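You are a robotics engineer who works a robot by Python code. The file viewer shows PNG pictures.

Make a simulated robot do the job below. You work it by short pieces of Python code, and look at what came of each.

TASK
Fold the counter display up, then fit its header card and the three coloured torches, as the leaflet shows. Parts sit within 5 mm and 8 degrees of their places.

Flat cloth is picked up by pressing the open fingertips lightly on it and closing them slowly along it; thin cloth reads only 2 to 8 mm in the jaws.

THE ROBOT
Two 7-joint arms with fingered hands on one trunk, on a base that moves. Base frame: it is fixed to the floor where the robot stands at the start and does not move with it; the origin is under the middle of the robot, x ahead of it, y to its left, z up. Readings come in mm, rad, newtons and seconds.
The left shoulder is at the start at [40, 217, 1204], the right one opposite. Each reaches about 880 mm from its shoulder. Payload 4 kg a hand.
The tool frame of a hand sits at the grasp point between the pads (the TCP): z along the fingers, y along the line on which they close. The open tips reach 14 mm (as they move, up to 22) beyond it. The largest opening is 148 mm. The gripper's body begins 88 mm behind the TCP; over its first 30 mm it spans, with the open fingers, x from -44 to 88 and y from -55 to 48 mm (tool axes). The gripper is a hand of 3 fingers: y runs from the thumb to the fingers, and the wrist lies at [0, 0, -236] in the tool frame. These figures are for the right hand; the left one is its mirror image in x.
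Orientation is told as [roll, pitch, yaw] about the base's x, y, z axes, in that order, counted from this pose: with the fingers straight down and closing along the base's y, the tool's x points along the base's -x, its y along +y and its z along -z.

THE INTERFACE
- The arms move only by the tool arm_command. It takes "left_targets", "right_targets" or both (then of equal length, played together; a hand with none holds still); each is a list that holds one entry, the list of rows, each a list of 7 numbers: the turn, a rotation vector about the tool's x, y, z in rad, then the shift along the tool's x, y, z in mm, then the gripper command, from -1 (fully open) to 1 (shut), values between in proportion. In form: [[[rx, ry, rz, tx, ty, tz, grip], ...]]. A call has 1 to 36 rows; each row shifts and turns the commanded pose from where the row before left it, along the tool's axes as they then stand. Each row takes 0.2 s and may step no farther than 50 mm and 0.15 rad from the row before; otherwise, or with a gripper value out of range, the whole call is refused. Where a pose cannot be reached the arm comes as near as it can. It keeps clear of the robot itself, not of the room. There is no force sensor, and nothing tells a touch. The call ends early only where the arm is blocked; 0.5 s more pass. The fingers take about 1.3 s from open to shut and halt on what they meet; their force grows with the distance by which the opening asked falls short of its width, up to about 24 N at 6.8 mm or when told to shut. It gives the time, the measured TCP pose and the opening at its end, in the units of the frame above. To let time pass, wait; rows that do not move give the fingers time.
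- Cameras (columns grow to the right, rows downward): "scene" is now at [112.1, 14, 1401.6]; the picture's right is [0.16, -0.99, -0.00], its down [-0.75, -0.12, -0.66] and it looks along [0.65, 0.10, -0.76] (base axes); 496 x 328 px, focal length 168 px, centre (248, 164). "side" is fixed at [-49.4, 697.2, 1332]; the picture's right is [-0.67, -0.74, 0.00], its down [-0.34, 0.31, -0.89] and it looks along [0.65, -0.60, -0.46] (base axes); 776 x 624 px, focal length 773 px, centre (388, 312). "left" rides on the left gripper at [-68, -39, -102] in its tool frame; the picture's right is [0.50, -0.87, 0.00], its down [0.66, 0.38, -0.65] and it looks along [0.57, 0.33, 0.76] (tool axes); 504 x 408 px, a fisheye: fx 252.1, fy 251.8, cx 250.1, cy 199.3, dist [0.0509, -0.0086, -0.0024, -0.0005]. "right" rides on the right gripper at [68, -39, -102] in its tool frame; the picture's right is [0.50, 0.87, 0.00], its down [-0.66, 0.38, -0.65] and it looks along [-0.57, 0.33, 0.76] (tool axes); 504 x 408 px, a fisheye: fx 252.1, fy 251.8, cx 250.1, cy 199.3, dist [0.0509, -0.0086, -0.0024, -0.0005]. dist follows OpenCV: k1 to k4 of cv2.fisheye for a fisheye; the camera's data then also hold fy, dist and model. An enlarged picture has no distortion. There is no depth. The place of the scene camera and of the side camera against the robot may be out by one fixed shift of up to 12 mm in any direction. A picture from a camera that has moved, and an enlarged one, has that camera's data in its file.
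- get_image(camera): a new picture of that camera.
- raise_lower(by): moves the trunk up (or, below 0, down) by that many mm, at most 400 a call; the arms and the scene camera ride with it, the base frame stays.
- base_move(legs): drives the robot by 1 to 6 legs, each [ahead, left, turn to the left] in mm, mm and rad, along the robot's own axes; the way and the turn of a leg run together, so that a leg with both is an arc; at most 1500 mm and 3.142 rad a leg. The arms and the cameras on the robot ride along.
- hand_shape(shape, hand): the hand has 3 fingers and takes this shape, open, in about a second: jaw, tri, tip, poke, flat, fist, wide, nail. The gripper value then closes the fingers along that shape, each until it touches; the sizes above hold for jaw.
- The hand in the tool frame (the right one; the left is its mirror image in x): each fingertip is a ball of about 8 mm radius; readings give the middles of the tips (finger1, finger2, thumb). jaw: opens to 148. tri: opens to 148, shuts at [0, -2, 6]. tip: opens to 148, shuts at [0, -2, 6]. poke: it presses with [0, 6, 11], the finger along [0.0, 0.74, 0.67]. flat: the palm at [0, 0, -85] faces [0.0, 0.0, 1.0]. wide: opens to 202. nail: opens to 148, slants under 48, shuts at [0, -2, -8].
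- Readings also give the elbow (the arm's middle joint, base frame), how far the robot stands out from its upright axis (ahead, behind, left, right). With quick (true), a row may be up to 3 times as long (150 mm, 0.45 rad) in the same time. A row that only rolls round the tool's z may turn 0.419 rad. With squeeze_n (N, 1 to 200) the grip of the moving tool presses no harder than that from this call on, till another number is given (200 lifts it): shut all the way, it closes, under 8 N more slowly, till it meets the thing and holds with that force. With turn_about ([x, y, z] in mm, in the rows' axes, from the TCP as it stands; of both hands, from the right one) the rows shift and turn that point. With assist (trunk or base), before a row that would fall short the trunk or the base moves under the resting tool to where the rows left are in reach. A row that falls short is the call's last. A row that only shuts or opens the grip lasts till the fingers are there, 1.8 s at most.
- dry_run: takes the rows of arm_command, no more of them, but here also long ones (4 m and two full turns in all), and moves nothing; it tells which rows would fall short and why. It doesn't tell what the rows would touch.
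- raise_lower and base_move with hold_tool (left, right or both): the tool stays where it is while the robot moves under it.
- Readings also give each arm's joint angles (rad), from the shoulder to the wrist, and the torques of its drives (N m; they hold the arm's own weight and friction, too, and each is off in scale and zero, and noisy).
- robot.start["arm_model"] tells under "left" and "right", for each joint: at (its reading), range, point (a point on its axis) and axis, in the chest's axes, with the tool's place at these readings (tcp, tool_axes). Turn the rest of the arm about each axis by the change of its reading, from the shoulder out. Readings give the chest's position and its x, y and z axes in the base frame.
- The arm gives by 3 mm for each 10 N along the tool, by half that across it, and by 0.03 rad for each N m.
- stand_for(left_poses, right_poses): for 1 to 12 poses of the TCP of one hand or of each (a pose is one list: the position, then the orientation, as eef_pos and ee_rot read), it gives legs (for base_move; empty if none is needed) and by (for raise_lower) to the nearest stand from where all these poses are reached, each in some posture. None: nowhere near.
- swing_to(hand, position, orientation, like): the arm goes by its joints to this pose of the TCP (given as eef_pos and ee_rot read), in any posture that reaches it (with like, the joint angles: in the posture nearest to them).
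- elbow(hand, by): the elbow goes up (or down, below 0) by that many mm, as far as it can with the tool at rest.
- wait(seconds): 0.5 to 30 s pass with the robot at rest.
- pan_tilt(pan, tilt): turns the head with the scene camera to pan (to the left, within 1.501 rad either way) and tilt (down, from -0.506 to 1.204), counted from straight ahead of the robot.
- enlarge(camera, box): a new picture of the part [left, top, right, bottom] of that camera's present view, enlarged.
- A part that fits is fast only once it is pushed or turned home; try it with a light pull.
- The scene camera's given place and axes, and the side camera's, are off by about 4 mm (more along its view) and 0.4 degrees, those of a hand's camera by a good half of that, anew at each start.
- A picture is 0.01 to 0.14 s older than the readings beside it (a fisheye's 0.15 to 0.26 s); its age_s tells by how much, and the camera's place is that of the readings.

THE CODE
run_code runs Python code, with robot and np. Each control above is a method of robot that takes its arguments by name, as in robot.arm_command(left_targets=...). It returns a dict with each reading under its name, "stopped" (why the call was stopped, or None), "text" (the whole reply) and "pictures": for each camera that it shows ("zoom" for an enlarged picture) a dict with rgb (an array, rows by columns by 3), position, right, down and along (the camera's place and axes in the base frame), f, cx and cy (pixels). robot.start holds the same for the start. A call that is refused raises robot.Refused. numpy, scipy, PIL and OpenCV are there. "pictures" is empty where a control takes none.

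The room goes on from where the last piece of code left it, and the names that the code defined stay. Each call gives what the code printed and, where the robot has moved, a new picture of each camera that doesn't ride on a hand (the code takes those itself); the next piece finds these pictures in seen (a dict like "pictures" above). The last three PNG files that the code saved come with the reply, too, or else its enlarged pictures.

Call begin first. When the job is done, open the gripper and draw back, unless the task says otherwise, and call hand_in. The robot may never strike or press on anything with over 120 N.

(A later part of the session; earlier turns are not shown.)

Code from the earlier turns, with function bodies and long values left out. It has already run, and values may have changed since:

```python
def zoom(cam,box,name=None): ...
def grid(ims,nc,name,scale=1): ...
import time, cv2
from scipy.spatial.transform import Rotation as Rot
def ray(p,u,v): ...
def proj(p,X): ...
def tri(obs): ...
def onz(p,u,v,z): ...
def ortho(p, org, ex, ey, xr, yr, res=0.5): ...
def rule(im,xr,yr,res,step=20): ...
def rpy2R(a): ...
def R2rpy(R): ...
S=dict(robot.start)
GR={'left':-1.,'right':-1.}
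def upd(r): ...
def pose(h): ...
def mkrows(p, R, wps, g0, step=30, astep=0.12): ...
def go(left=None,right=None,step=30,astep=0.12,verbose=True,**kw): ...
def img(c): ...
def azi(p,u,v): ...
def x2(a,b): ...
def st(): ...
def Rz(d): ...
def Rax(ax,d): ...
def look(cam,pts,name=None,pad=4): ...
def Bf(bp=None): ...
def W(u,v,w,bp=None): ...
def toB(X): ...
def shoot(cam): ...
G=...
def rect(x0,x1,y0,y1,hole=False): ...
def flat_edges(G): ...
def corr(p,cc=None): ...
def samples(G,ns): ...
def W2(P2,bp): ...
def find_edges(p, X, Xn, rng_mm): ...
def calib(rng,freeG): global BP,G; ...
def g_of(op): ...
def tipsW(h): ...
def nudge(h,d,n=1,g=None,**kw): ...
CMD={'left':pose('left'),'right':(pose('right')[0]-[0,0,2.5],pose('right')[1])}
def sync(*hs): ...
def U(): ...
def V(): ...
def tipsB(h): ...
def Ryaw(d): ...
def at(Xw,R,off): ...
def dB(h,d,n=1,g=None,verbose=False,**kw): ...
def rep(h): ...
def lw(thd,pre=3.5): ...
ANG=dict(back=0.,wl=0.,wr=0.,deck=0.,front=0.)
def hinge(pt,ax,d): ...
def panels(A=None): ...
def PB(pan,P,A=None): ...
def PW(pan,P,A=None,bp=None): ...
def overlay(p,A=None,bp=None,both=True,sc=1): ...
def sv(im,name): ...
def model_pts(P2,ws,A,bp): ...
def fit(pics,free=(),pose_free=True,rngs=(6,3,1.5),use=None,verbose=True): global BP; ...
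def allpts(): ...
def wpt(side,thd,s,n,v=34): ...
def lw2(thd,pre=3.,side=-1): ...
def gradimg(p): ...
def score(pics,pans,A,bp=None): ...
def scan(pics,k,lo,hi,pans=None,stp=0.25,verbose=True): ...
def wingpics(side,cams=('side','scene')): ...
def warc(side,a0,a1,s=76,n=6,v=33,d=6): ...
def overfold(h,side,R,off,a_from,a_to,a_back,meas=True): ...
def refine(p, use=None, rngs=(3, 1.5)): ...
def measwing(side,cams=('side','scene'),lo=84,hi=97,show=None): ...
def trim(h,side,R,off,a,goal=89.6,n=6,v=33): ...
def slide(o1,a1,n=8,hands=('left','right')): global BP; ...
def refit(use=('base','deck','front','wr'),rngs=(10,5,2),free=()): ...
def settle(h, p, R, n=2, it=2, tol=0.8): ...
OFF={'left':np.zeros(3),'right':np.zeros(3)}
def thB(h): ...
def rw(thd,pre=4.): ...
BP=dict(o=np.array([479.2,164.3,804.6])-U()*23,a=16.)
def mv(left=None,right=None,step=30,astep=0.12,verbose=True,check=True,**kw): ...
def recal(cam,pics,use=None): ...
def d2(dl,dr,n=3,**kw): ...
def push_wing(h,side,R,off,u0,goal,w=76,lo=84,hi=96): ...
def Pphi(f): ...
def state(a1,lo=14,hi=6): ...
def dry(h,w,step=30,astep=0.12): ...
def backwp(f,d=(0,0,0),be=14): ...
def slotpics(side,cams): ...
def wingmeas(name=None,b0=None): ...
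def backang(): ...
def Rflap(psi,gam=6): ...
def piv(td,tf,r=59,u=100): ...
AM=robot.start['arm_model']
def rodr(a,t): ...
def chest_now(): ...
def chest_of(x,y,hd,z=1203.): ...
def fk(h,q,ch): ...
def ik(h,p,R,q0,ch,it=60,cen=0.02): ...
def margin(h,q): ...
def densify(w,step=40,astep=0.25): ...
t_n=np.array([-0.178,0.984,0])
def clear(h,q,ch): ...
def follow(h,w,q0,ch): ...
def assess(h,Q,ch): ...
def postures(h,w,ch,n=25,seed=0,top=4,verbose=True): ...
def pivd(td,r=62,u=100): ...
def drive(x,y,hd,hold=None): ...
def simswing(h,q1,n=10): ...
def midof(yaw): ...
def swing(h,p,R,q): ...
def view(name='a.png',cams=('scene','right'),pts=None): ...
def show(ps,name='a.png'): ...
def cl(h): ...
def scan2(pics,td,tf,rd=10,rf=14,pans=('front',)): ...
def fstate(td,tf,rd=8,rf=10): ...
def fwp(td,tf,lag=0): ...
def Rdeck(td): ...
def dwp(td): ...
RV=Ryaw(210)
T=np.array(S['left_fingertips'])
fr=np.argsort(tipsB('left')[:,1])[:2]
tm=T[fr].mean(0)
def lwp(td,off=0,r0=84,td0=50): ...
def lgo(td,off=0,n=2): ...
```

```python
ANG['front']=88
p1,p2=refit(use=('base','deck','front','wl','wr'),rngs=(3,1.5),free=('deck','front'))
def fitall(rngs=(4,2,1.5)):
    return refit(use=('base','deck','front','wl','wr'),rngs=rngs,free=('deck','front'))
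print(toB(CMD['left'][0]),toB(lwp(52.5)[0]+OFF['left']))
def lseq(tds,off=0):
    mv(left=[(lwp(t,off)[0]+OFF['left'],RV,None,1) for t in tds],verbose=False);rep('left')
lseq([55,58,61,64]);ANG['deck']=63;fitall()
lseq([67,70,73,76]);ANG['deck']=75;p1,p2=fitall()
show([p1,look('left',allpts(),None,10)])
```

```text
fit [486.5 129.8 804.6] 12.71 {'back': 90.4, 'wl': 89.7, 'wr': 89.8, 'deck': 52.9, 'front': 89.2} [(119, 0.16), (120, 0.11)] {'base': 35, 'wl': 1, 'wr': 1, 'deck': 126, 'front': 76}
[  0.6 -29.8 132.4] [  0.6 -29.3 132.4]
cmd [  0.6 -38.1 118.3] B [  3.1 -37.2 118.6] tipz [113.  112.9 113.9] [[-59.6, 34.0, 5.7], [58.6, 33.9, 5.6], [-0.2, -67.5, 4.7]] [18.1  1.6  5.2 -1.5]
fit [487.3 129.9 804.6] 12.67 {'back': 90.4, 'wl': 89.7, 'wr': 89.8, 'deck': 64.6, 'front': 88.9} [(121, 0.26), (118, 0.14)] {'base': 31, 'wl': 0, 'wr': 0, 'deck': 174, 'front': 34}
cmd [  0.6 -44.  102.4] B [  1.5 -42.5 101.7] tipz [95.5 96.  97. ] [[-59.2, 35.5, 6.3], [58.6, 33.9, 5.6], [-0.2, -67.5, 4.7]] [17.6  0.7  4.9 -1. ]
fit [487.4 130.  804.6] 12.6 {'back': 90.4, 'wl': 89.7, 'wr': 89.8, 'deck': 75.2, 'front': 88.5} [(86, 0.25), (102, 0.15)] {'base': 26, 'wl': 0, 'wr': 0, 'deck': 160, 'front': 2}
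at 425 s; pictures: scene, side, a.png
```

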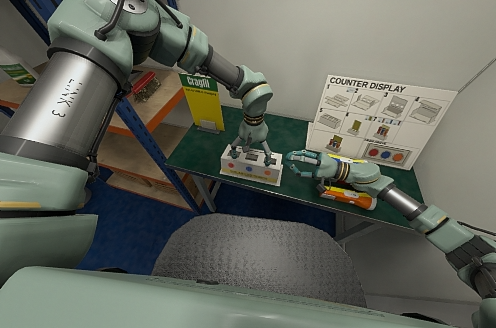

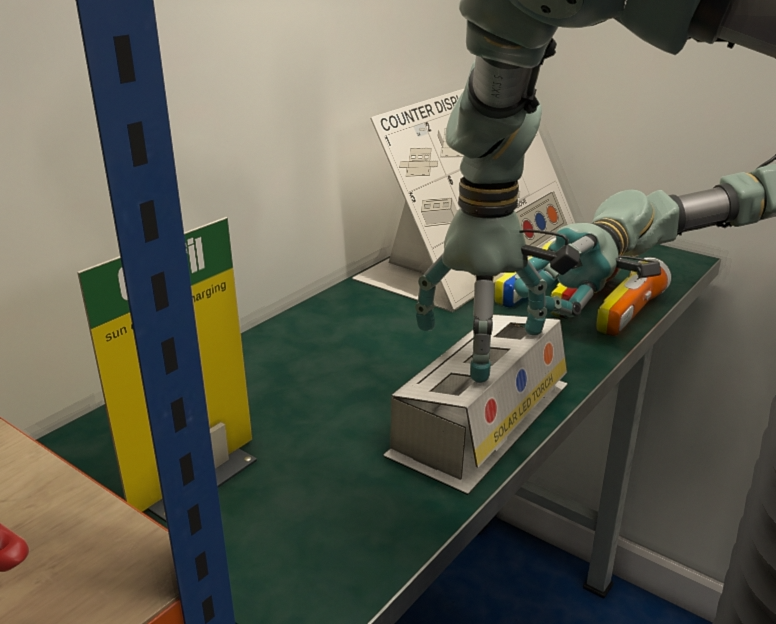

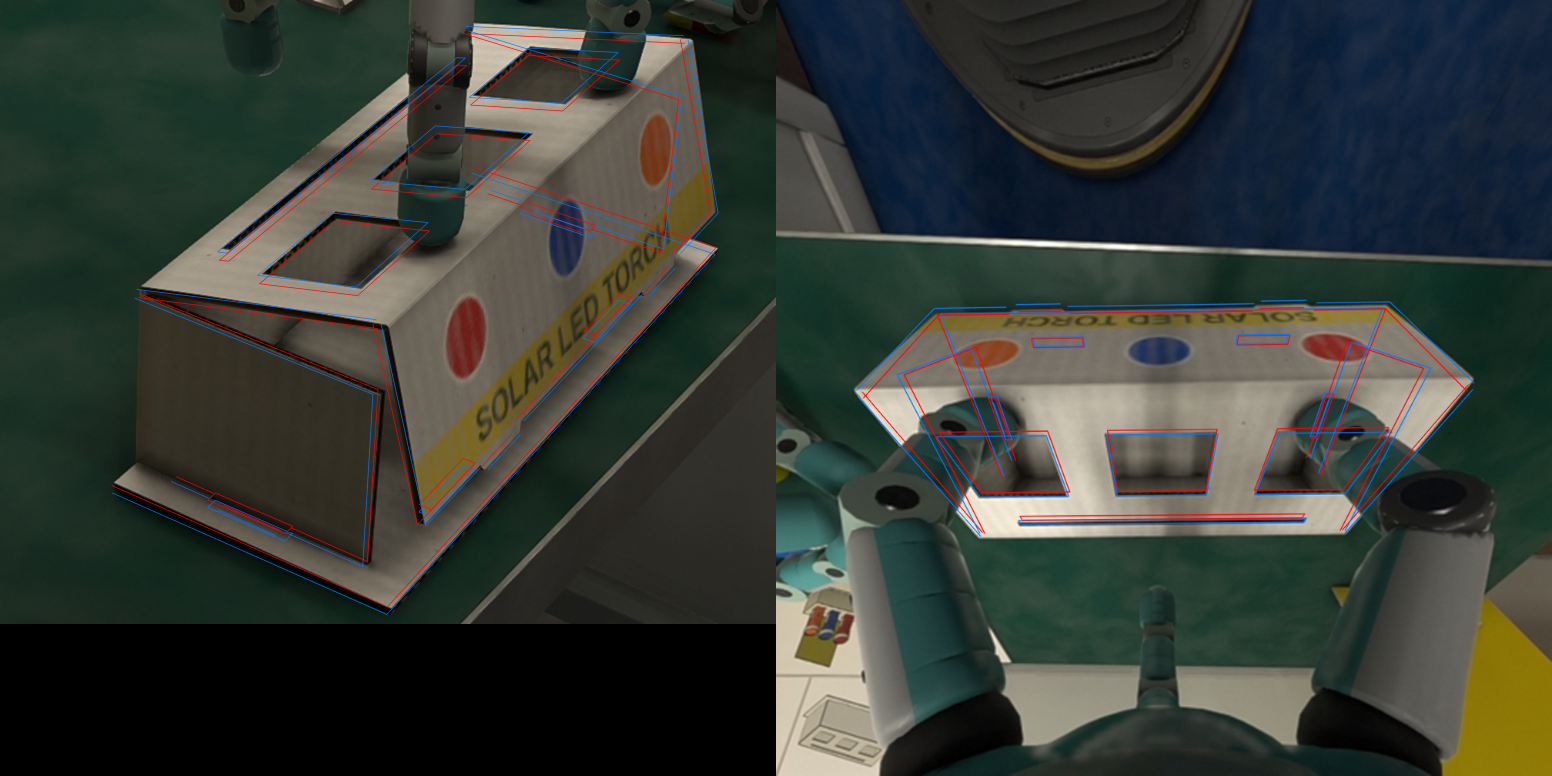

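```python
pR,RR0=CMD['right'];print(np.round(Bf().T@RR0,2)); print('cam',toB(pR+RR0@[68,-39,-102]))
def Rdir(az,el,roll):
    # tool z points to azimuth az (B frame, deg) and el below horizontal; roll 0: thumb down
    z=np.array([np.cos(np.radians(az))*np.cos(np.radians(el)),np.sin(np.radians(az))*np.cos(np.radians(el)),-np.sin(np.radians(el))])
    y=np.array([0,0,1.])-z*z[2];y/=np.linalg.norm(y)
    R=np.stack([np.cross(y,z),y,z],1)@Rz(roll)
    return Bf()@R
for az,el,roll in[(135,25,0),(135,25,-30),(135,25,30),(135,25,60),(125,20,0),(125,20,30),(125,20,60),(145,30,0),(145,30,30),(145,30,60),(145,30,-30)]:
    R=Rdir(az,el,roll);pt=at(W(70,-99,25),R,[0,0,5.3])
    w=[CMD['right'],(W(160,-110,110),RR0),(pt-R[:,2]*50+[0,0,20],R),(pt,R)]
    Q=follow('right',w,S['right_joint angles'],chest_now())
    print(az,el,roll,None if Q is None else (assess('right',Q,chest_now()),np.round(Q[-1],2).tolist()),'cam',toB(pt+R@[68,-39,-102]).round(),'knk',[toB(pt+R@[60*np.cos(a),60*np.sin(a),-45]).round().tolist() for a in np.radians([30,150,270])])
```

```text
[[-0.1 -0.  -1. ]
 [-0.8  0.6  0.1]
 [ 0.6  0.8 -0.1]]
cam [ 231.4 -138.1  119.3]
135 25 0 ((np.float64(0.13), {'shelf': 601, 'back': 331, 'right': -8, 'table': 24, 'body': 88}), [1.03, 0.63, -2.0, 2.16, -0.14, -1.21, 2.0]) cam [ 102. -228.   35.] knk [[57.0, -159.0, 73.0], [130.0, -86.0, 73.0], [120.0, -149.0, -8.0]]
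135 25 -30 ((np.float64(0.13), {'shelf': 601, 'back': 331, 'right': -6, 'table': 24, 'body': 88}), [1.1, 0.61, -2.09, 2.16, -0.15, -1.25, 1.57]) cam [ 131. -216.    9.] knk [[60.0, -174.0, 46.0], [108.0, -94.0, 93.0], [139.0, -126.0, -1.0]]
135 25 30 ((np.float64(0.13), {'shelf': 601, 'back': 331, 'right': -8, 'table': 24, 'body': 88}), [0.85, 0.68, -1.76, 2.16, -0.12, -1.11, 2.29]) cam [  83. -223.   71.] knk [[65.0, -137.0, 93.0], [145.0, -89.0, 46.0], [97.0, -168.0, -1.0]]
135 25 60 ((np.float64(0.13), {'shelf': 601, 'back': 331, 'right': -5, 'table': 24, 'body': 88}), [0.58, 0.68, -1.41, 2.16, -0.03, -1.0, 2.46]) cam [  79. -204.  106.] knk [[84.0, -113.0, 101.0], [148.0, -103.0, 19.0], [74.0, -177.0, 19.0]]
125 20 0 ((np.float64(0.15), {'shelf': 585, 'back': 331, 'right': -9, 'table': 24, 'body': 41}), [0.75, 0.6, -1.75, 2.14, -0.2, -1.39, 1.94]) cam [  80. -232.   25.] knk [[49.0, -159.0, 70.0], [134.0, -100.0, 70.0], [109.0, -155.0, -14.0]]
125 20 30 ((np.float64(0.15), {'shelf': 585, 'back': 331, 'right': -6, 'table': 24, 'body': 41}), [0.51, 0.6, -1.44, 2.14, -0.23, -1.22, 2.17]) cam [  64. -226.   62.] knk [[62.0, -140.0, 91.0], [146.0, -103.0, 42.0], [83.0, -169.0, -7.0]]
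125 20 60 ((np.float64(0.15), {'shelf': 585, 'back': 331, 'right': -1, 'table': 24, 'body': 41}), [0.28, 0.55, -1.14, 2.14, -0.2, -1.06, 2.38]) cam [  65. -209.   99.] knk [[85.0, -121.0, 99.0], [146.0, -116.0, 14.0], [60.0, -176.0, 14.0]]
145 30 0 ((np.float64(0.17), {'shelf': 611, 'back': 331, 'right': -6, 'table': 24, 'body': 135}), [1.22, 0.65, -2.12, 2.14, -0.14, -0.94, 1.93]) cam [ 123. -219.   45.] knk [[64.0, -158.0, 76.0], [123.0, -73.0, 76.0], [130.0, -141.0, -2.0]]
145 30 30 ((np.float64(0.17), {'shelf': 611, 'back': 331, 'right': -8, 'table': 24, 'body': 135}), [1.16, 0.68, -2.04, 2.14, -0.1, -0.91, 2.36]) cam [ 101. -216.   79.] knk [[67.0, -134.0, 95.0], [140.0, -75.0, 50.0], [110.0, -163.0, 5.0]]
145 30 60 ((np.float64(0.17), {'shelf': 611, 'back': 331, 'right': -6, 'table': 24, 'body': 135}), [0.92, 0.74, -1.72, 2.14, 0.06, -0.83, 2.51]) cam [  91. -197.  113.] knk [[81.0, -107.0, 102.0], [148.0, -90.0, 24.0], [88.0, -175.0, 24.0]]
145 30 -30 ((np.float64(0.17), {'shelf': 611, 'back': 331, 'right': -7, 'table': 24, 'body': 135}), [1.25, 0.64, -2.17, 2.14, -0.15, -0.95, 1.46]) cam [ 151. -204.   20.] knk [[71.0, -173.0, 50.0], [102.0, -85.0, 95.0], [144.0, -114.0, 5.0]]
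at 425 s; pictures: none, as the robot has not moved
```

```python
ch=chest_now();print(ch[0],AM['right']['lo'],AM['right']['hi']);cl('right')
print('shoulder',fk('right',S['right_joint angles'],ch)[2][1].round(), t_n)
for az,el,roll in[(140,30,45),(135,45,45),(125,55,45),(140,20,45),(150,45,45)]:
    R=Rdir(az,el,roll);pt=at(W(85,-99,28),R,[0,0,5.3])
    print(az,el,roll,'wrist',(pt-236*R[:,2]).round())
    postures('right',[(pt-R[:,2]*30,R),(pt,R)],ch,n=25,top=3)
```

```text
[ -13.6  -92.9 1203.7] [-1.2 -0.4 -2.6  0.  -2.9 -2.9 -3. ] [3.  2.6 2.6 2.5 2.9 2.9 3. ]
right [326.2, -466.8, 992.7] {'right': 40, 'table': 27} [0.56, 0.83, -0.95, 1.66, -0.78, 0.78, 1.82]
shoulder [  93. -285. 1204.] [-0.2  1.   0. ]
140 30 45 wrist [ 313. -160.  953.]
right 0.23 0.23 {'shelf': 617, 'back': 443, 'right': 61, 'table': 84, 'body': 123} [0.98, 0.81, -1.84, 2.29, 0.01, -1.02, 2.45] [0.97, 0.74, -1.82, 2.19, 0.01, -0.98, 2.44] elb [ 386. -438. 1045.]
right 0.23 0.23 {'shelf': 617, 'back': 493, 'right': 61, 'table': 84, 'body': 123} [0.31, 0.72, -0.97, 2.29, 0.43, -0.98, 1.62] [0.35, 0.66, -0.99, 2.19, 0.42, -0.95, 1.59] elb [ 269. -458.  933.]
right 0.23 0.23 {'shelf': 617, 'back': 493, 'right': 60, 'table': 84, 'body': 123} [0.33, 0.73, -1.0, 2.29, 0.41, -0.98, 1.65] [0.36, 0.67, -1.02, 2.19, 0.41, -0.95, 1.62] elb [ 273. -459.  937.]
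135 45 45 wrist [ 318. -119. 1003.]
right 0.17 0.17 {'shelf': 576, 'back': 390, 'right': 119, 'table': 118, 'body': 119} [1.29, 0.64, -2.0, 2.34, 0.54, -1.31, 2.61] [1.23, 0.61, -1.96, 2.24, 0.52, -1.26, 2.55] elb [ 436. -370. 1107.]
right 0.17 0.17 {'shelf': 576, 'back': 481, 'right': 104, 'table': 78, 'body': 119} [0.56, 0.63, -1.08, 2.34, 0.8, -1.56, 1.94] [0.55, 0.58, -1.1, 2.24, 0.75, -1.48, 1.88] elb [ 326. -404.  947.]
right 0.17 0.17 {'shelf': 576, 'back': 481, 'right': 122, 'table': 93, 'body': 119} [0.41, 0.55, -0.89, 2.34, 0.85, -1.64, 1.8] [0.41, 0.51, -0.91, 2.24, 0.79, -1.55, 1.73] elb [ 290. -393.  915.]
125 55 45 wrist [ 316.  -77. 1030.]
right 0.2 0.2 {'shelf': 534, 'back': 371, 'right': 163, 'table': 151, 'body': 114} [1.32, 0.52, -1.89, 2.31, 0.96, -1.58, 2.77] [1.24, 0.51, -1.84, 2.21, 0.91, -1.53, 2.67] elb [ 446. -323. 1114.]
right 0.2 0.2 {'shelf': 534, 'back': 470, 'right': 159, 'table': 58, 'body': 114} [0.68, 0.48, -1.11, 2.31, 1.09, -2.03, 2.33] [0.65, 0.46, -1.12, 2.21, 0.99, -1.9, 2.23] elb [ 350. -344.  950.]
right 0.2 0.2 {'shelf': 534, 'back': 476, 'right': 184, 'table': 68, 'body': 114} [0.5, 0.38, -0.89, 2.31, 1.1, -2.16, 2.19] [0.48, 0.37, -0.9, 2.21, 0.99, -2.02, 2.07] elb [ 305. -327.  908.]
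140 20 45 wrist [ 305. -176.  915.]
right 0.31 0.31 {'shelf': 633, 'back': 503, 'right': 39, 'table': 68, 'body': 120} [0.62, 0.85, -1.53, 2.2, -0.33, -0.79, 2.36] [0.65, 0.78, -1.53, 2.12, -0.31, -0.77, 2.36] elb [ 326. -470.  990.]
right 0.31 0.31 {'shelf': 633, 'back': 504, 'right': 59, 'table': 68, 'body': 120} [0.11, 0.7, -0.83, 2.2, 0.22, -0.64, 1.47] [0.17, 0.63, -0.87, 2.12, 0.22, -0.63, 1.45] elb [ 218. -470.  913.]
right 0.31 0.31 {'shelf': 633, 'back': 504, 'right': 38, 'table': 68, 'body': 120} [0.49, 0.84, -1.36, 2.2, 2.52, 0.73, -1.33] [0.56, 0.77, -1.41, 2.12, 2.52, 0.73, -1.3] elb [ 303. -476.  973.]
150 45 45 wrist [ 358. -137. 1003.]
right 0.26 0.26 {'shelf': 598, 'back': 376, 'right': 115, 'table': 105, 'body': 167} [1.54, 0.65, -2.28, 2.25, 0.31, -0.82, 2.48] [1.45, 0.61, -2.21, 2.16, 0.33, -0.8, 2.42] elb [ 448. -372. 1176.]
right 0.26 0.26 {'shelf': 598, 'back': 445, 'right': 69, 'table': 90, 'body': 167} [0.7, 0.76, -1.18, 2.25, 0.95, -1.2, 1.58] [0.69, 0.69, -1.19, 2.16, 0.91, -1.16, 1.54] elb [ 353. -435.  995.]
right 0.26 0.26 {'shelf': 598, 'back': 445, 'right': 108, 'table': 93, 'body': 165} [0.38, 0.58, -0.72, 2.25, 1.11, -1.49, 1.34] [0.38, 0.51, -0.74, 2.16, 1.06, -1.45, 1.28] elb [ 287. -408.  918.]
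at 425 s; pictures: none, as the robot has not moved
```

```python
from scipy.spatial.transform import Slerp
def Rmid(Ra,Rb,t): return Ra@Rot.from_rotvec(Rot.from_matrix(Ra.T@Rb).as_rotvec()*t).as_matrix()
RN=Rdir(135,35,60);tn=np.array([0,0,5.3])
w=[(W(140,-80,110),Rmid(RR0,RN,0.4),1),(W(135,-125,95),Rmid(RR0,RN,0.8)),(at(W(100,-130,50),RN,tn),RN)]
Q=follow('right',[CMD['right']]+w,S['right_joint angles'],chest_now());print(assess('right',Q,chest_now()),Q[-1].round(2))
for x in w:
    mv(right=[x],verbose=False);cl('right')
rep('right');rep('left')
```

```text
(np.float64(0.1), {'shelf': 620, 'back': 331, 'right': -2, 'table': 24, 'body': 94}) [ 0.9  0.8 -1.7  2.4  0.3 -1.3  2.7]
right [345.6, -511.1, 1064.7] {'right': -5, 'table': 76} [0.84, 1.04, -1.48, 2.1, -0.68, -0.1, 2.52]
right [377.9, -478.5, 1084.1] {'right': 21} [1.06, 0.96, -1.85, 2.43, 0.01, -0.94, 2.59]
right [376.9, -422.8, 1020.6] {'right': 75, 'table': 111, 'body': 93} [0.89, 0.76, -1.69, 2.4, 0.27, -1.32, 2.66]
cmd [ 103.1 -133.1   53. ] B [ 104.4 -132.5   52.9] tipz [54.3 47.8 46.9] [[4.6, 3.8, 6.0], [-5.2, 4.3, 5.5], [-0.3, -5.9, 5.8]] [9.5 1.1 4.9 4.6]
cmd [  0.7 -44.1 102.4] B [  0.5 -41.8 104.3] tipz [97.4 98.6 99.6] [[-58.8, 34.4, 7.0], [58.6, 33.9, 5.6], [-0.2, -67.5, 4.7]] [17.9  0.4  5.3 -1.4]
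at 429 s; pictures: scene, side
```

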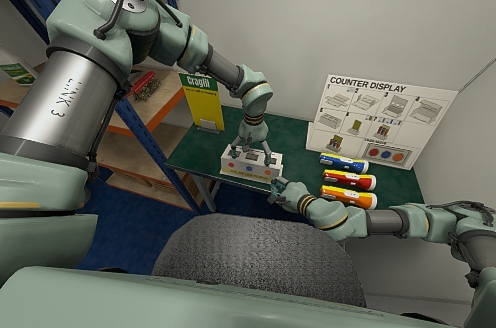

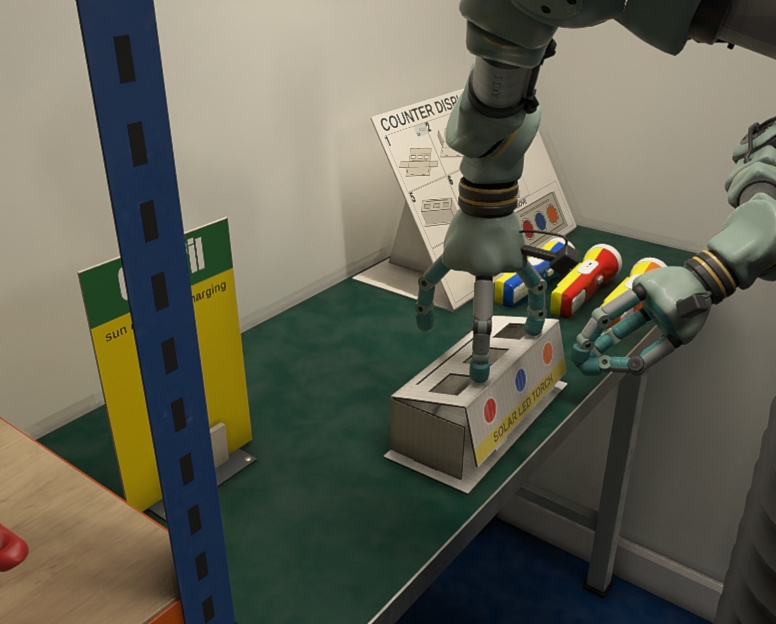

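```python
lseq([79,82,85]);ANG['deck']=84;p1,p2=fitall()
tabpts=PW('base',[[-80,-110,0],[80,-110,0],[-125,-80,25],[125,-80,25]])
z1=look('side',PW('base',[[-125,-106,0],[-40,-106,0],[-125,-80,25],[-40,-80,25]]),None,4)
z2=look('right',PW('base',[[30,-106,0],[125,-106,0],[30,-80,30],[125,-80,30]]),None,10)
z3=look('scene',tabpts,None,4)
z4=look('left',tabpts,None,10)
def raw(ps,name='a.png'): grid([np.pad(p['rgb'],((0,624-p['rgb'].shape[0]),(0,776-p['rgb'].shape[1]),(0,0))) if p['rgb'].shape[0]>=624 else cv2.resize(p['rgb'],(776,624),interpolation=cv2.INTER_CUBIC) for p in ps],2,name)
raw([z1,z2,z3,z4])
```

```text
cmd [  0.5 -46.1  90.1] B [  2.2 -44.5  90.9] tipz [85.2 85.2 86.2] [[-58.9, 32.9, 5.8], [58.6, 33.9, 5.6], [-0.2, -67.5, 4.7]] [17.7  0.3  5.6 -1.2]
fit [487.5 130.1 804.6] 12.7 {'back': 90.4, 'wl': 89.7, 'wr': 89.8, 'deck': 84.0, 'front': 88.5} [(108, 0.14), (113, 0.13)] {'base': 34, 'wl': 0, 'wr': 0, 'deck': 187, 'front': 0}
at 430 s; pictures: scene, side, a.png
```

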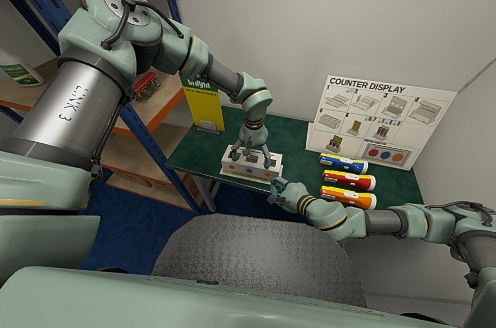

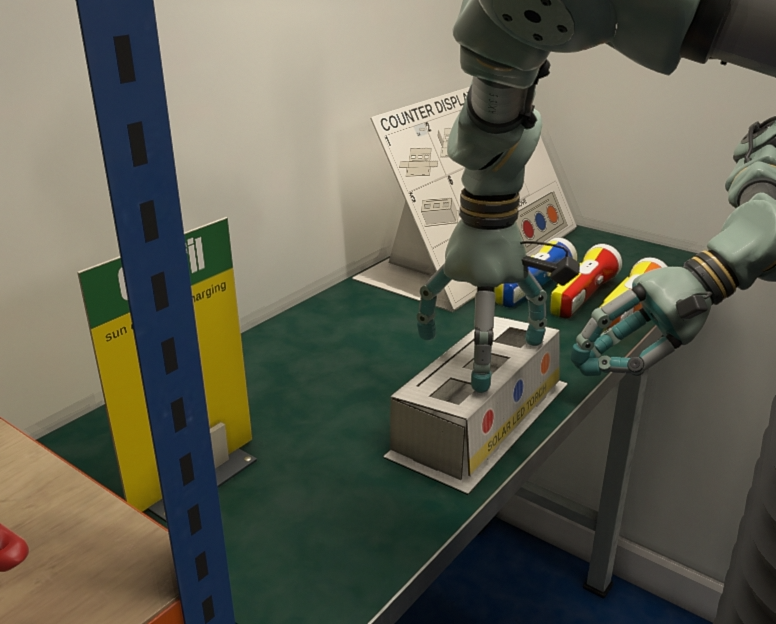

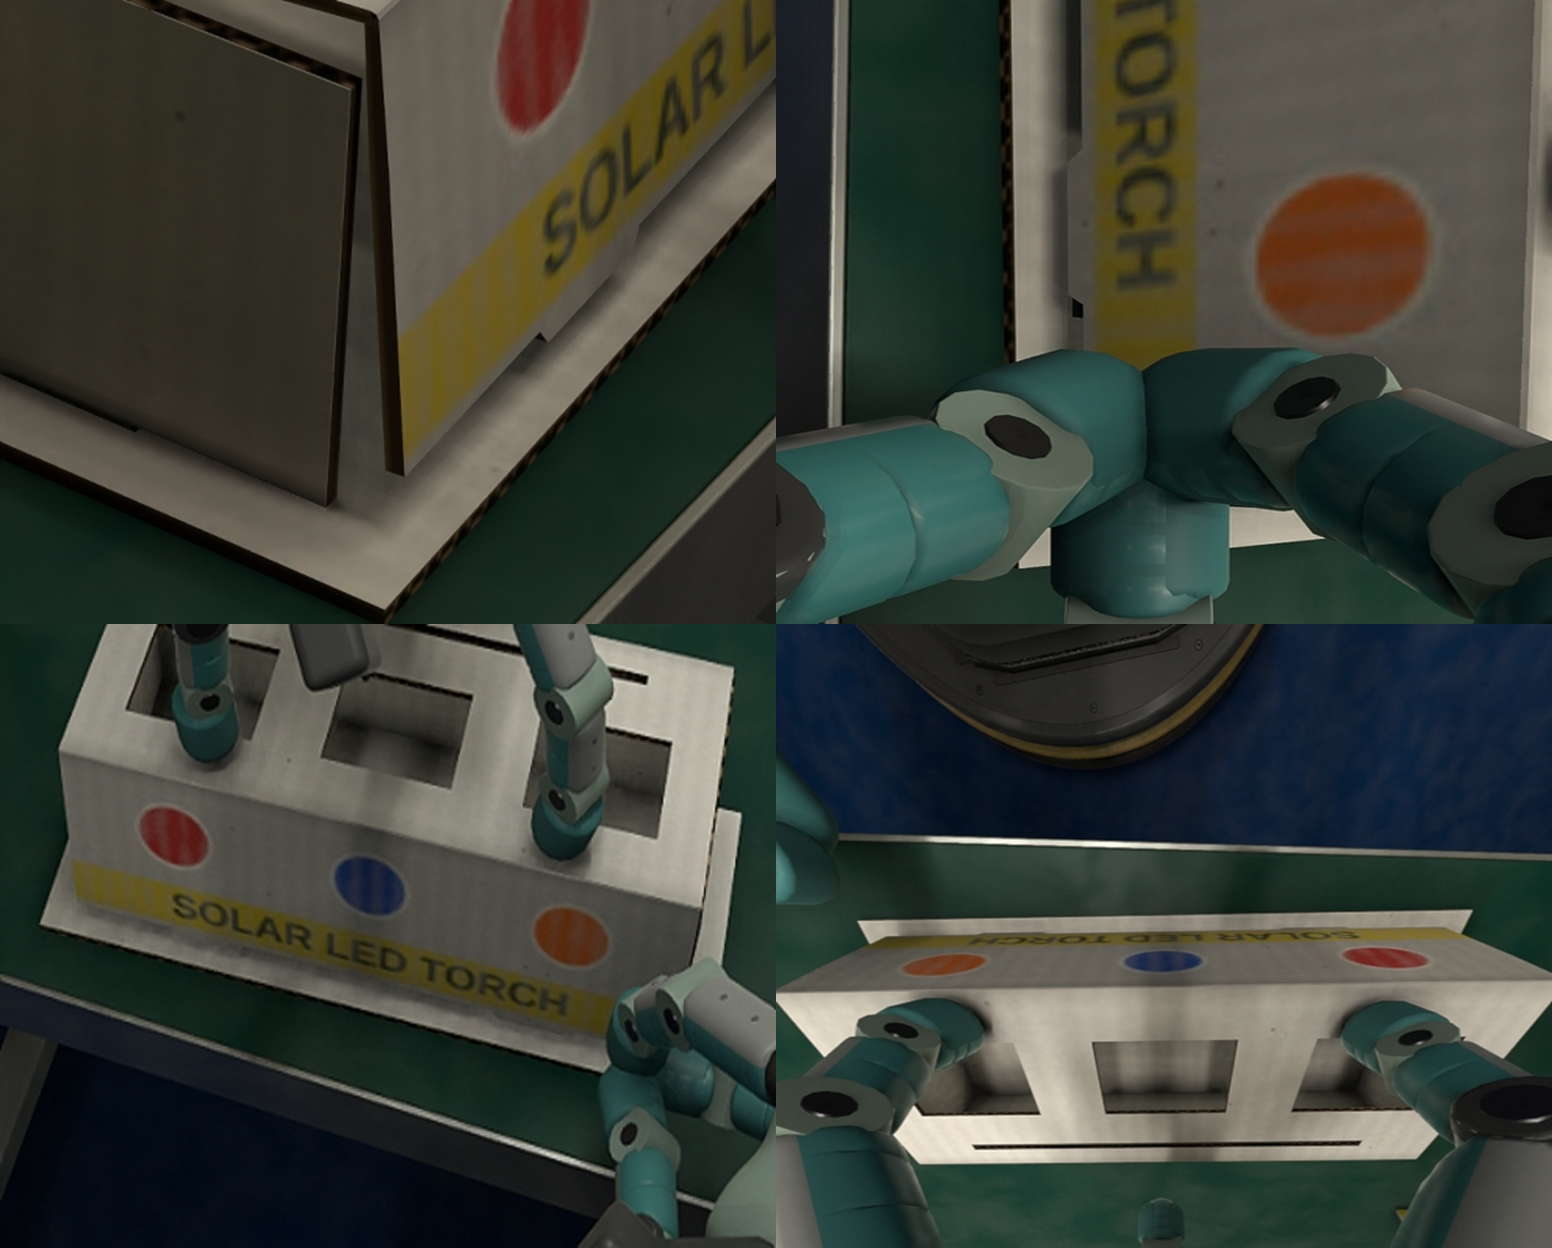

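```python
lseq([87])
print(settle('right',at(W(92,-116,30),RN,tn),RN));cl('right');print(tipsB('right'))
gp=PW('base',[[-125,-106,0],[-40,-106,0],[-125,-80,40],[-40,-80,40]])
zs=[look('side',gp,None,4)]
for d in (6,4,3):
    dB('right',[0,d,0],2);print(tipsB('right')[:,1],S['right_fingertips']);zs.append(look('side',gp,None,4))
raw(zs);rep('left')
```

```text
cmd [  0.6 -46.3  87.3] B [  2.  -44.6  87.8] tipz [82.1 82.1 83.1] [[-58.6, 34.2, 5.8], [58.6, 33.9, 5.6], [-0.2, -67.5, 4.7]] [17.5  0.5  5.5 -1.8]
[ 0.   0.2 -0. ]
right [376.9, -413.4, 1013.4] {'right': 84, 'table': 105, 'body': 101} [0.87, 0.73, -1.69, 2.3, 0.22, -1.24, 2.64]
[[  89.9 -112.4   34.4]
 [  97.3 -112.2   28. ]
 [  89.6 -120.3   27. ]]
[-108.  -107.8 -116. ] [[4.6, 3.8, 6.0], [-5.2, 4.3, 5.5], [-0.3, -5.9, 5.8]]
[-101.1 -103.1 -109.1] [[4.6, 3.8, 6.0], [-4.5, 2.3, 4.7], [-0.3, -5.9, 5.8]]
[ -99.2  -99.6 -107.2] [[4.6, 3.8, 6.0], [-4.8, 4.3, 4.5], [-0.3, -5.9, 5.8]]
cmd [  0.6 -46.3  87.3] B [  2.1 -44.3  87.6] tipz [81.9 82.  82.9] [[-58.4, 33.8, 5.7], [58.6, 33.9, 5.6], [-0.2, -67.5, 4.7]] [18.2  0.6  5.4 -1.3]
at 434 s; pictures: scene, side, a.png
```

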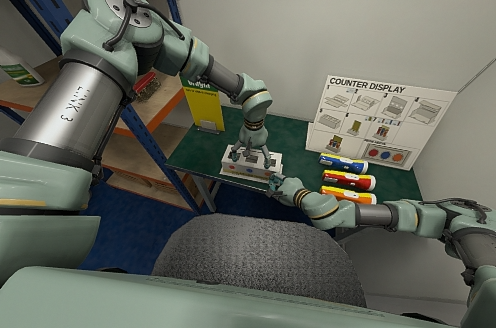

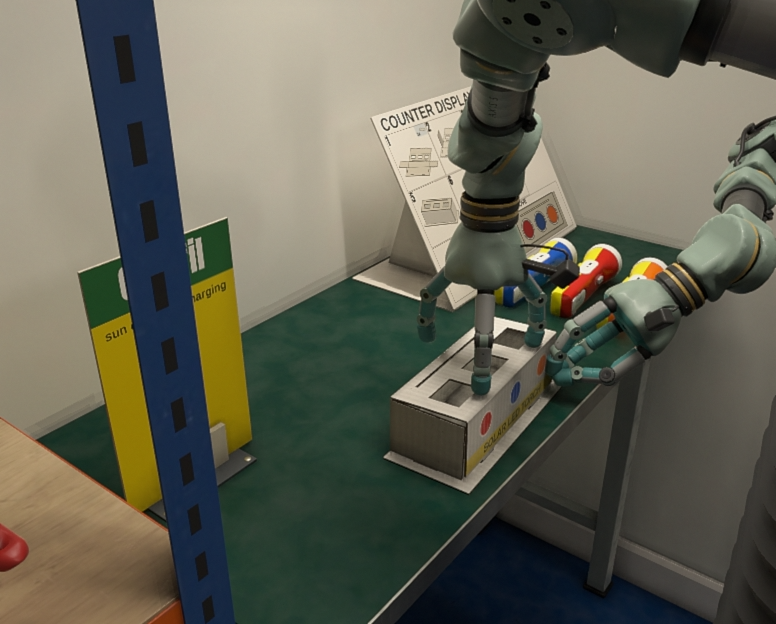

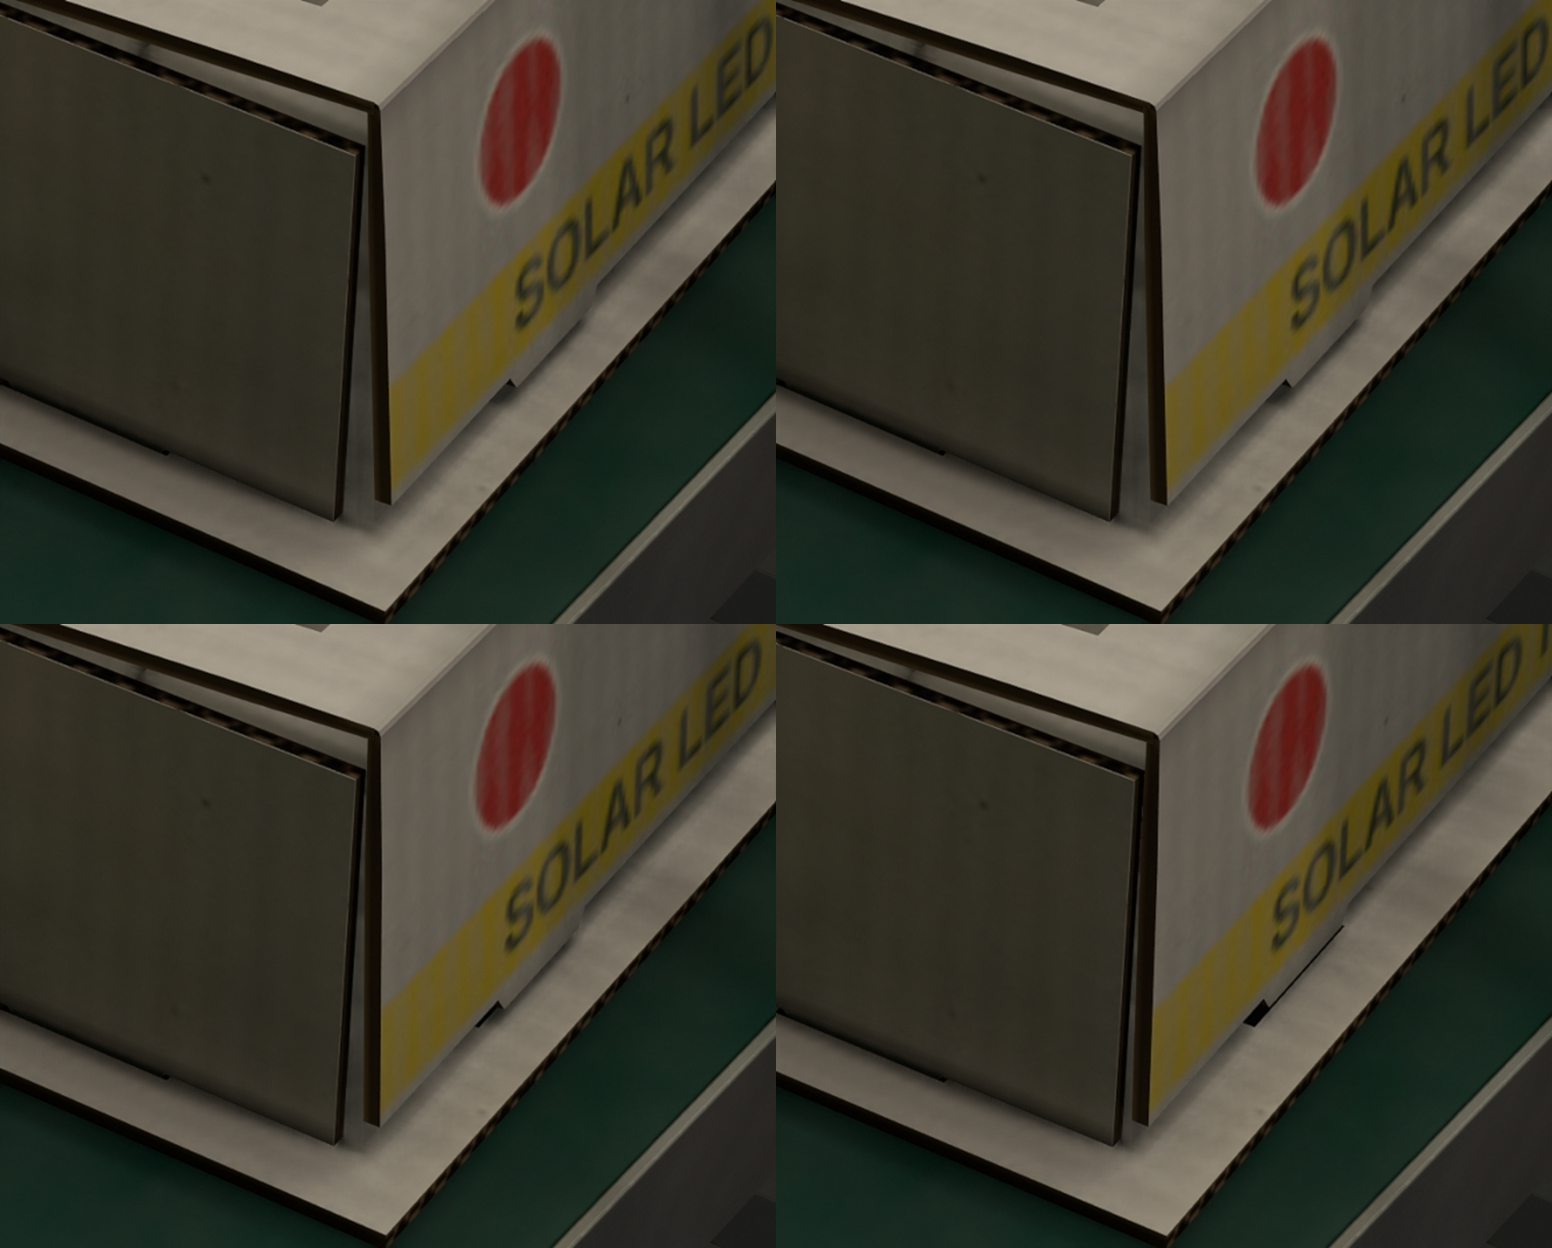

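```python
zs=[]
dB('right',[0,1.3,0],2);print(tipsB('right')[:,1],S['right_fingertips']);zs.append(look('side',gp,None,4))
lseq([88.5]);zs.append(look('side',gp,None,4))
lseq([90]);zs.append(look('side',gp,None,4));print(tipsB('right')[:,1],S['right_fingertips'])
zs.append(look('right',PW('base',[[30,-106,0],[85,-106,0],[30,-80,20],[85,-80,20]]),None,10))
raw(zs)
```

```text
[ -97.6  -98.  -105.6] [[4.6, 3.8, 6.0], [-4.8, 4.3, 4.5], [-0.3, -5.9, 5.8]]
cmd [  0.6 -46.4  85.3] B [  2.3 -44.8  85.2] tipz [79.3 79.6 80.5] [[-59.5, 34.1, 5.9], [58.6, 33.9, 5.6], [-0.2, -67.5, 4.7]] [17.5  1.4  5.7 -1.6]
cmd [  0.6 -46.4  83.2] B [  1.1 -44.7  83.6] tipz [77.7 78.  78.9] [[-59.5, 34.1, 5.9], [58.6, 33.9, 5.6], [-0.2, -67.5, 4.7]] [17.3  0.7  5.5 -1.6]
[ -97.3  -97.7 -105.3] [[4.6, 3.8, 6.0], [-4.8, 4.3, 4.5], [-0.3, -5.9, 5.8]]
at 436 s; pictures: scene, side, a.png
```

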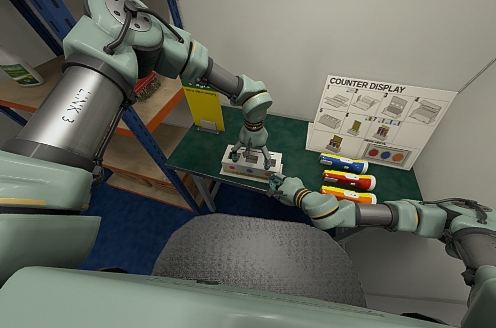

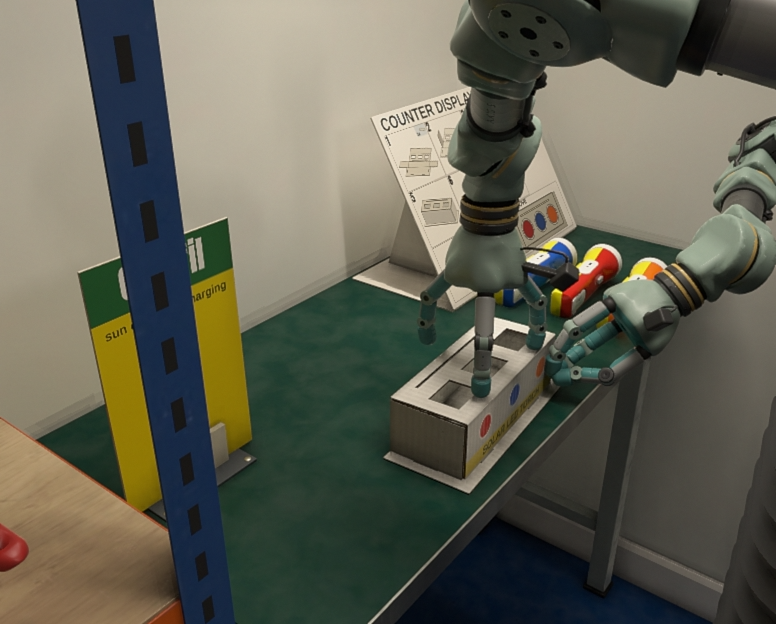

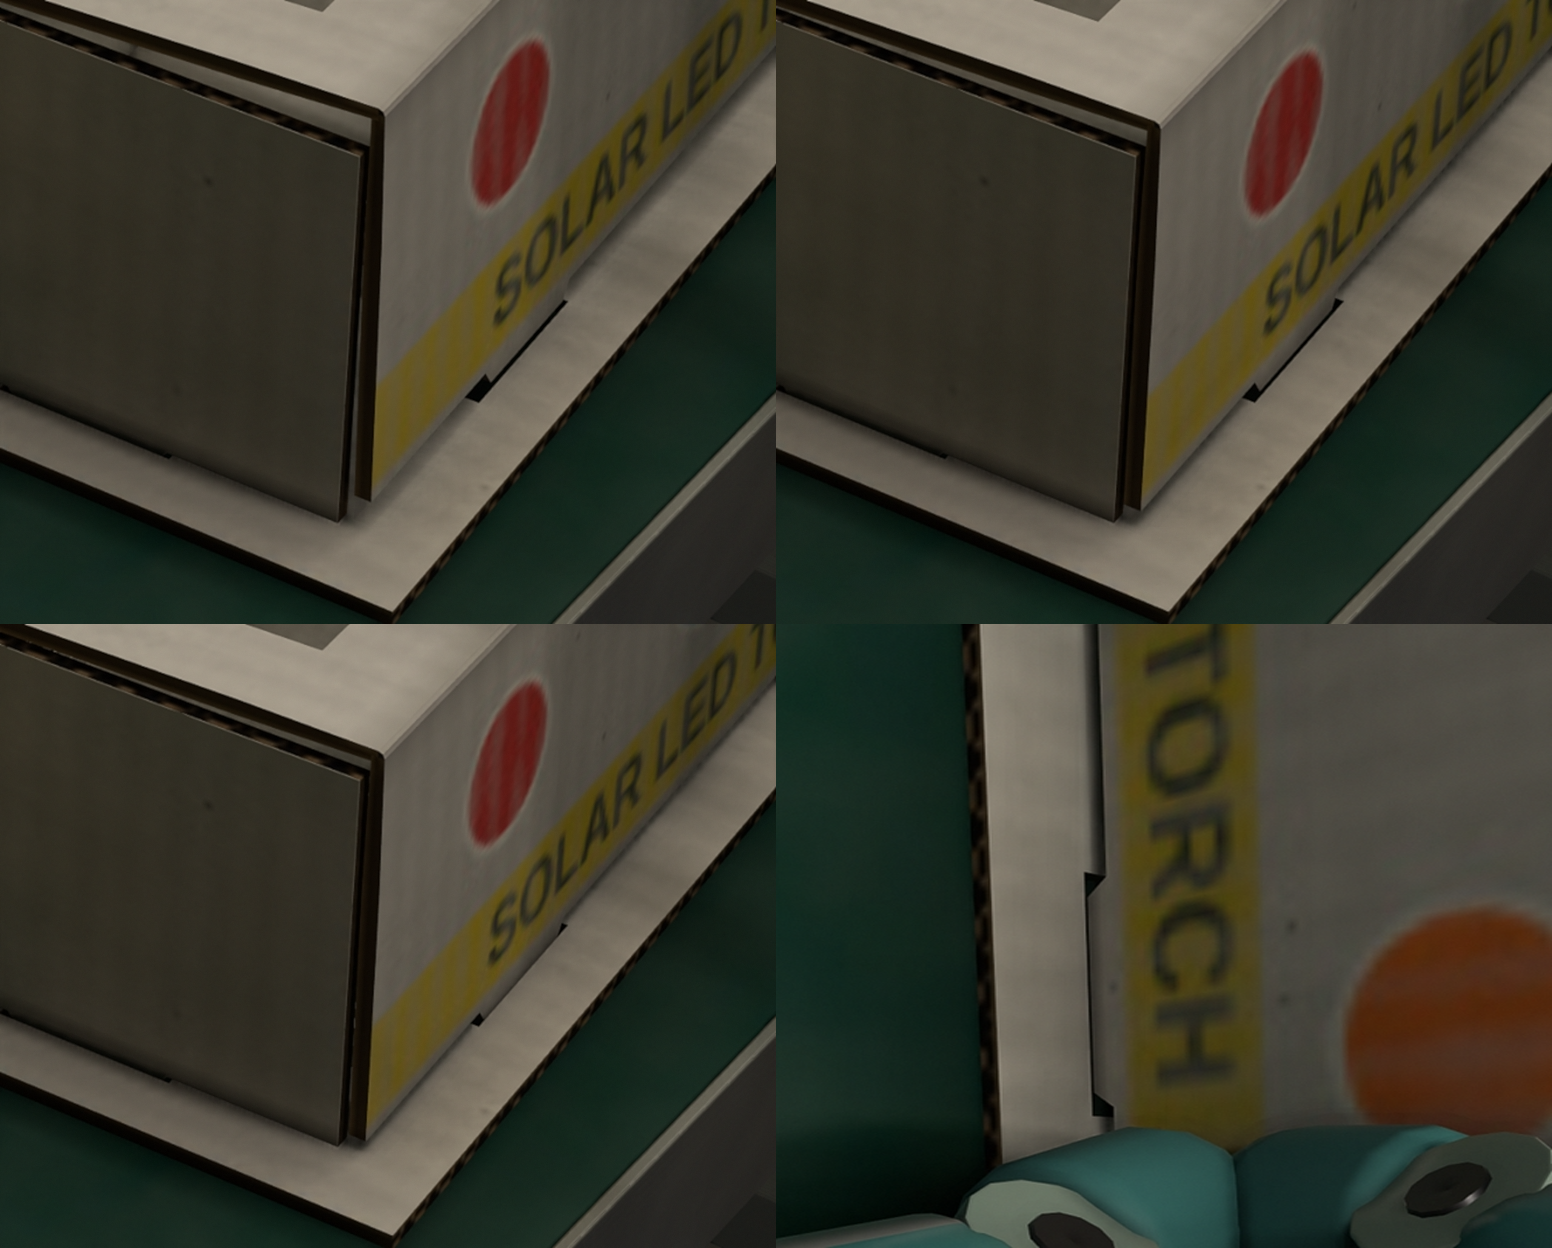

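```python
zs=[]
dB('left',[0,0,-2],2);rep('left');zs.append(look('side',gp,None,4))
dB('right',[0,-5,0],2)
dB('left',[0,0,-2.5],2);rep('left');zs.append(look('side',gp,None,4))
dB('left',[0,0,-2.5],2);rep('left');zs.append(look('side',gp,None,4))
zs.append(look('right',PW('base',[[30,-106,0],[85,-106,0],[30,-80,20],[85,-80,20]]),None,10))
raw(zs)
```

```text
cmd [  0.6 -46.4  81.2] B [  2.1 -43.1  83. ] tipz [77.5 77.2 78.1] [[-59.5, 34.1, 5.9], [58.6, 33.9, 5.6], [-0.2, -67.5, 4.7]] [15.7  0.8  5.1 -1.3]
cmd [  0.6 -46.4  78.7] B [  1.5 -44.4  80.4] tipz [74.4 74.3 75.5] [[-59.1, 35.3, 6.5], [58.6, 33.9, 5.6], [-0.4, -67.9, 4.9]] [14.5  0.8  4.2 -0.7]
cmd [  0.6 -46.4  76.2] B [  3.7 -44.9  82.5] tipz [77.  76.2 76.3] [[-58.8, 33.9, 6.2], [58.6, 33.9, 5.6], [-0.2, -69.7, 6.1]] [12.2 -0.4  3.2 -1.1]
at 440 s; pictures: scene, side, a.png
```

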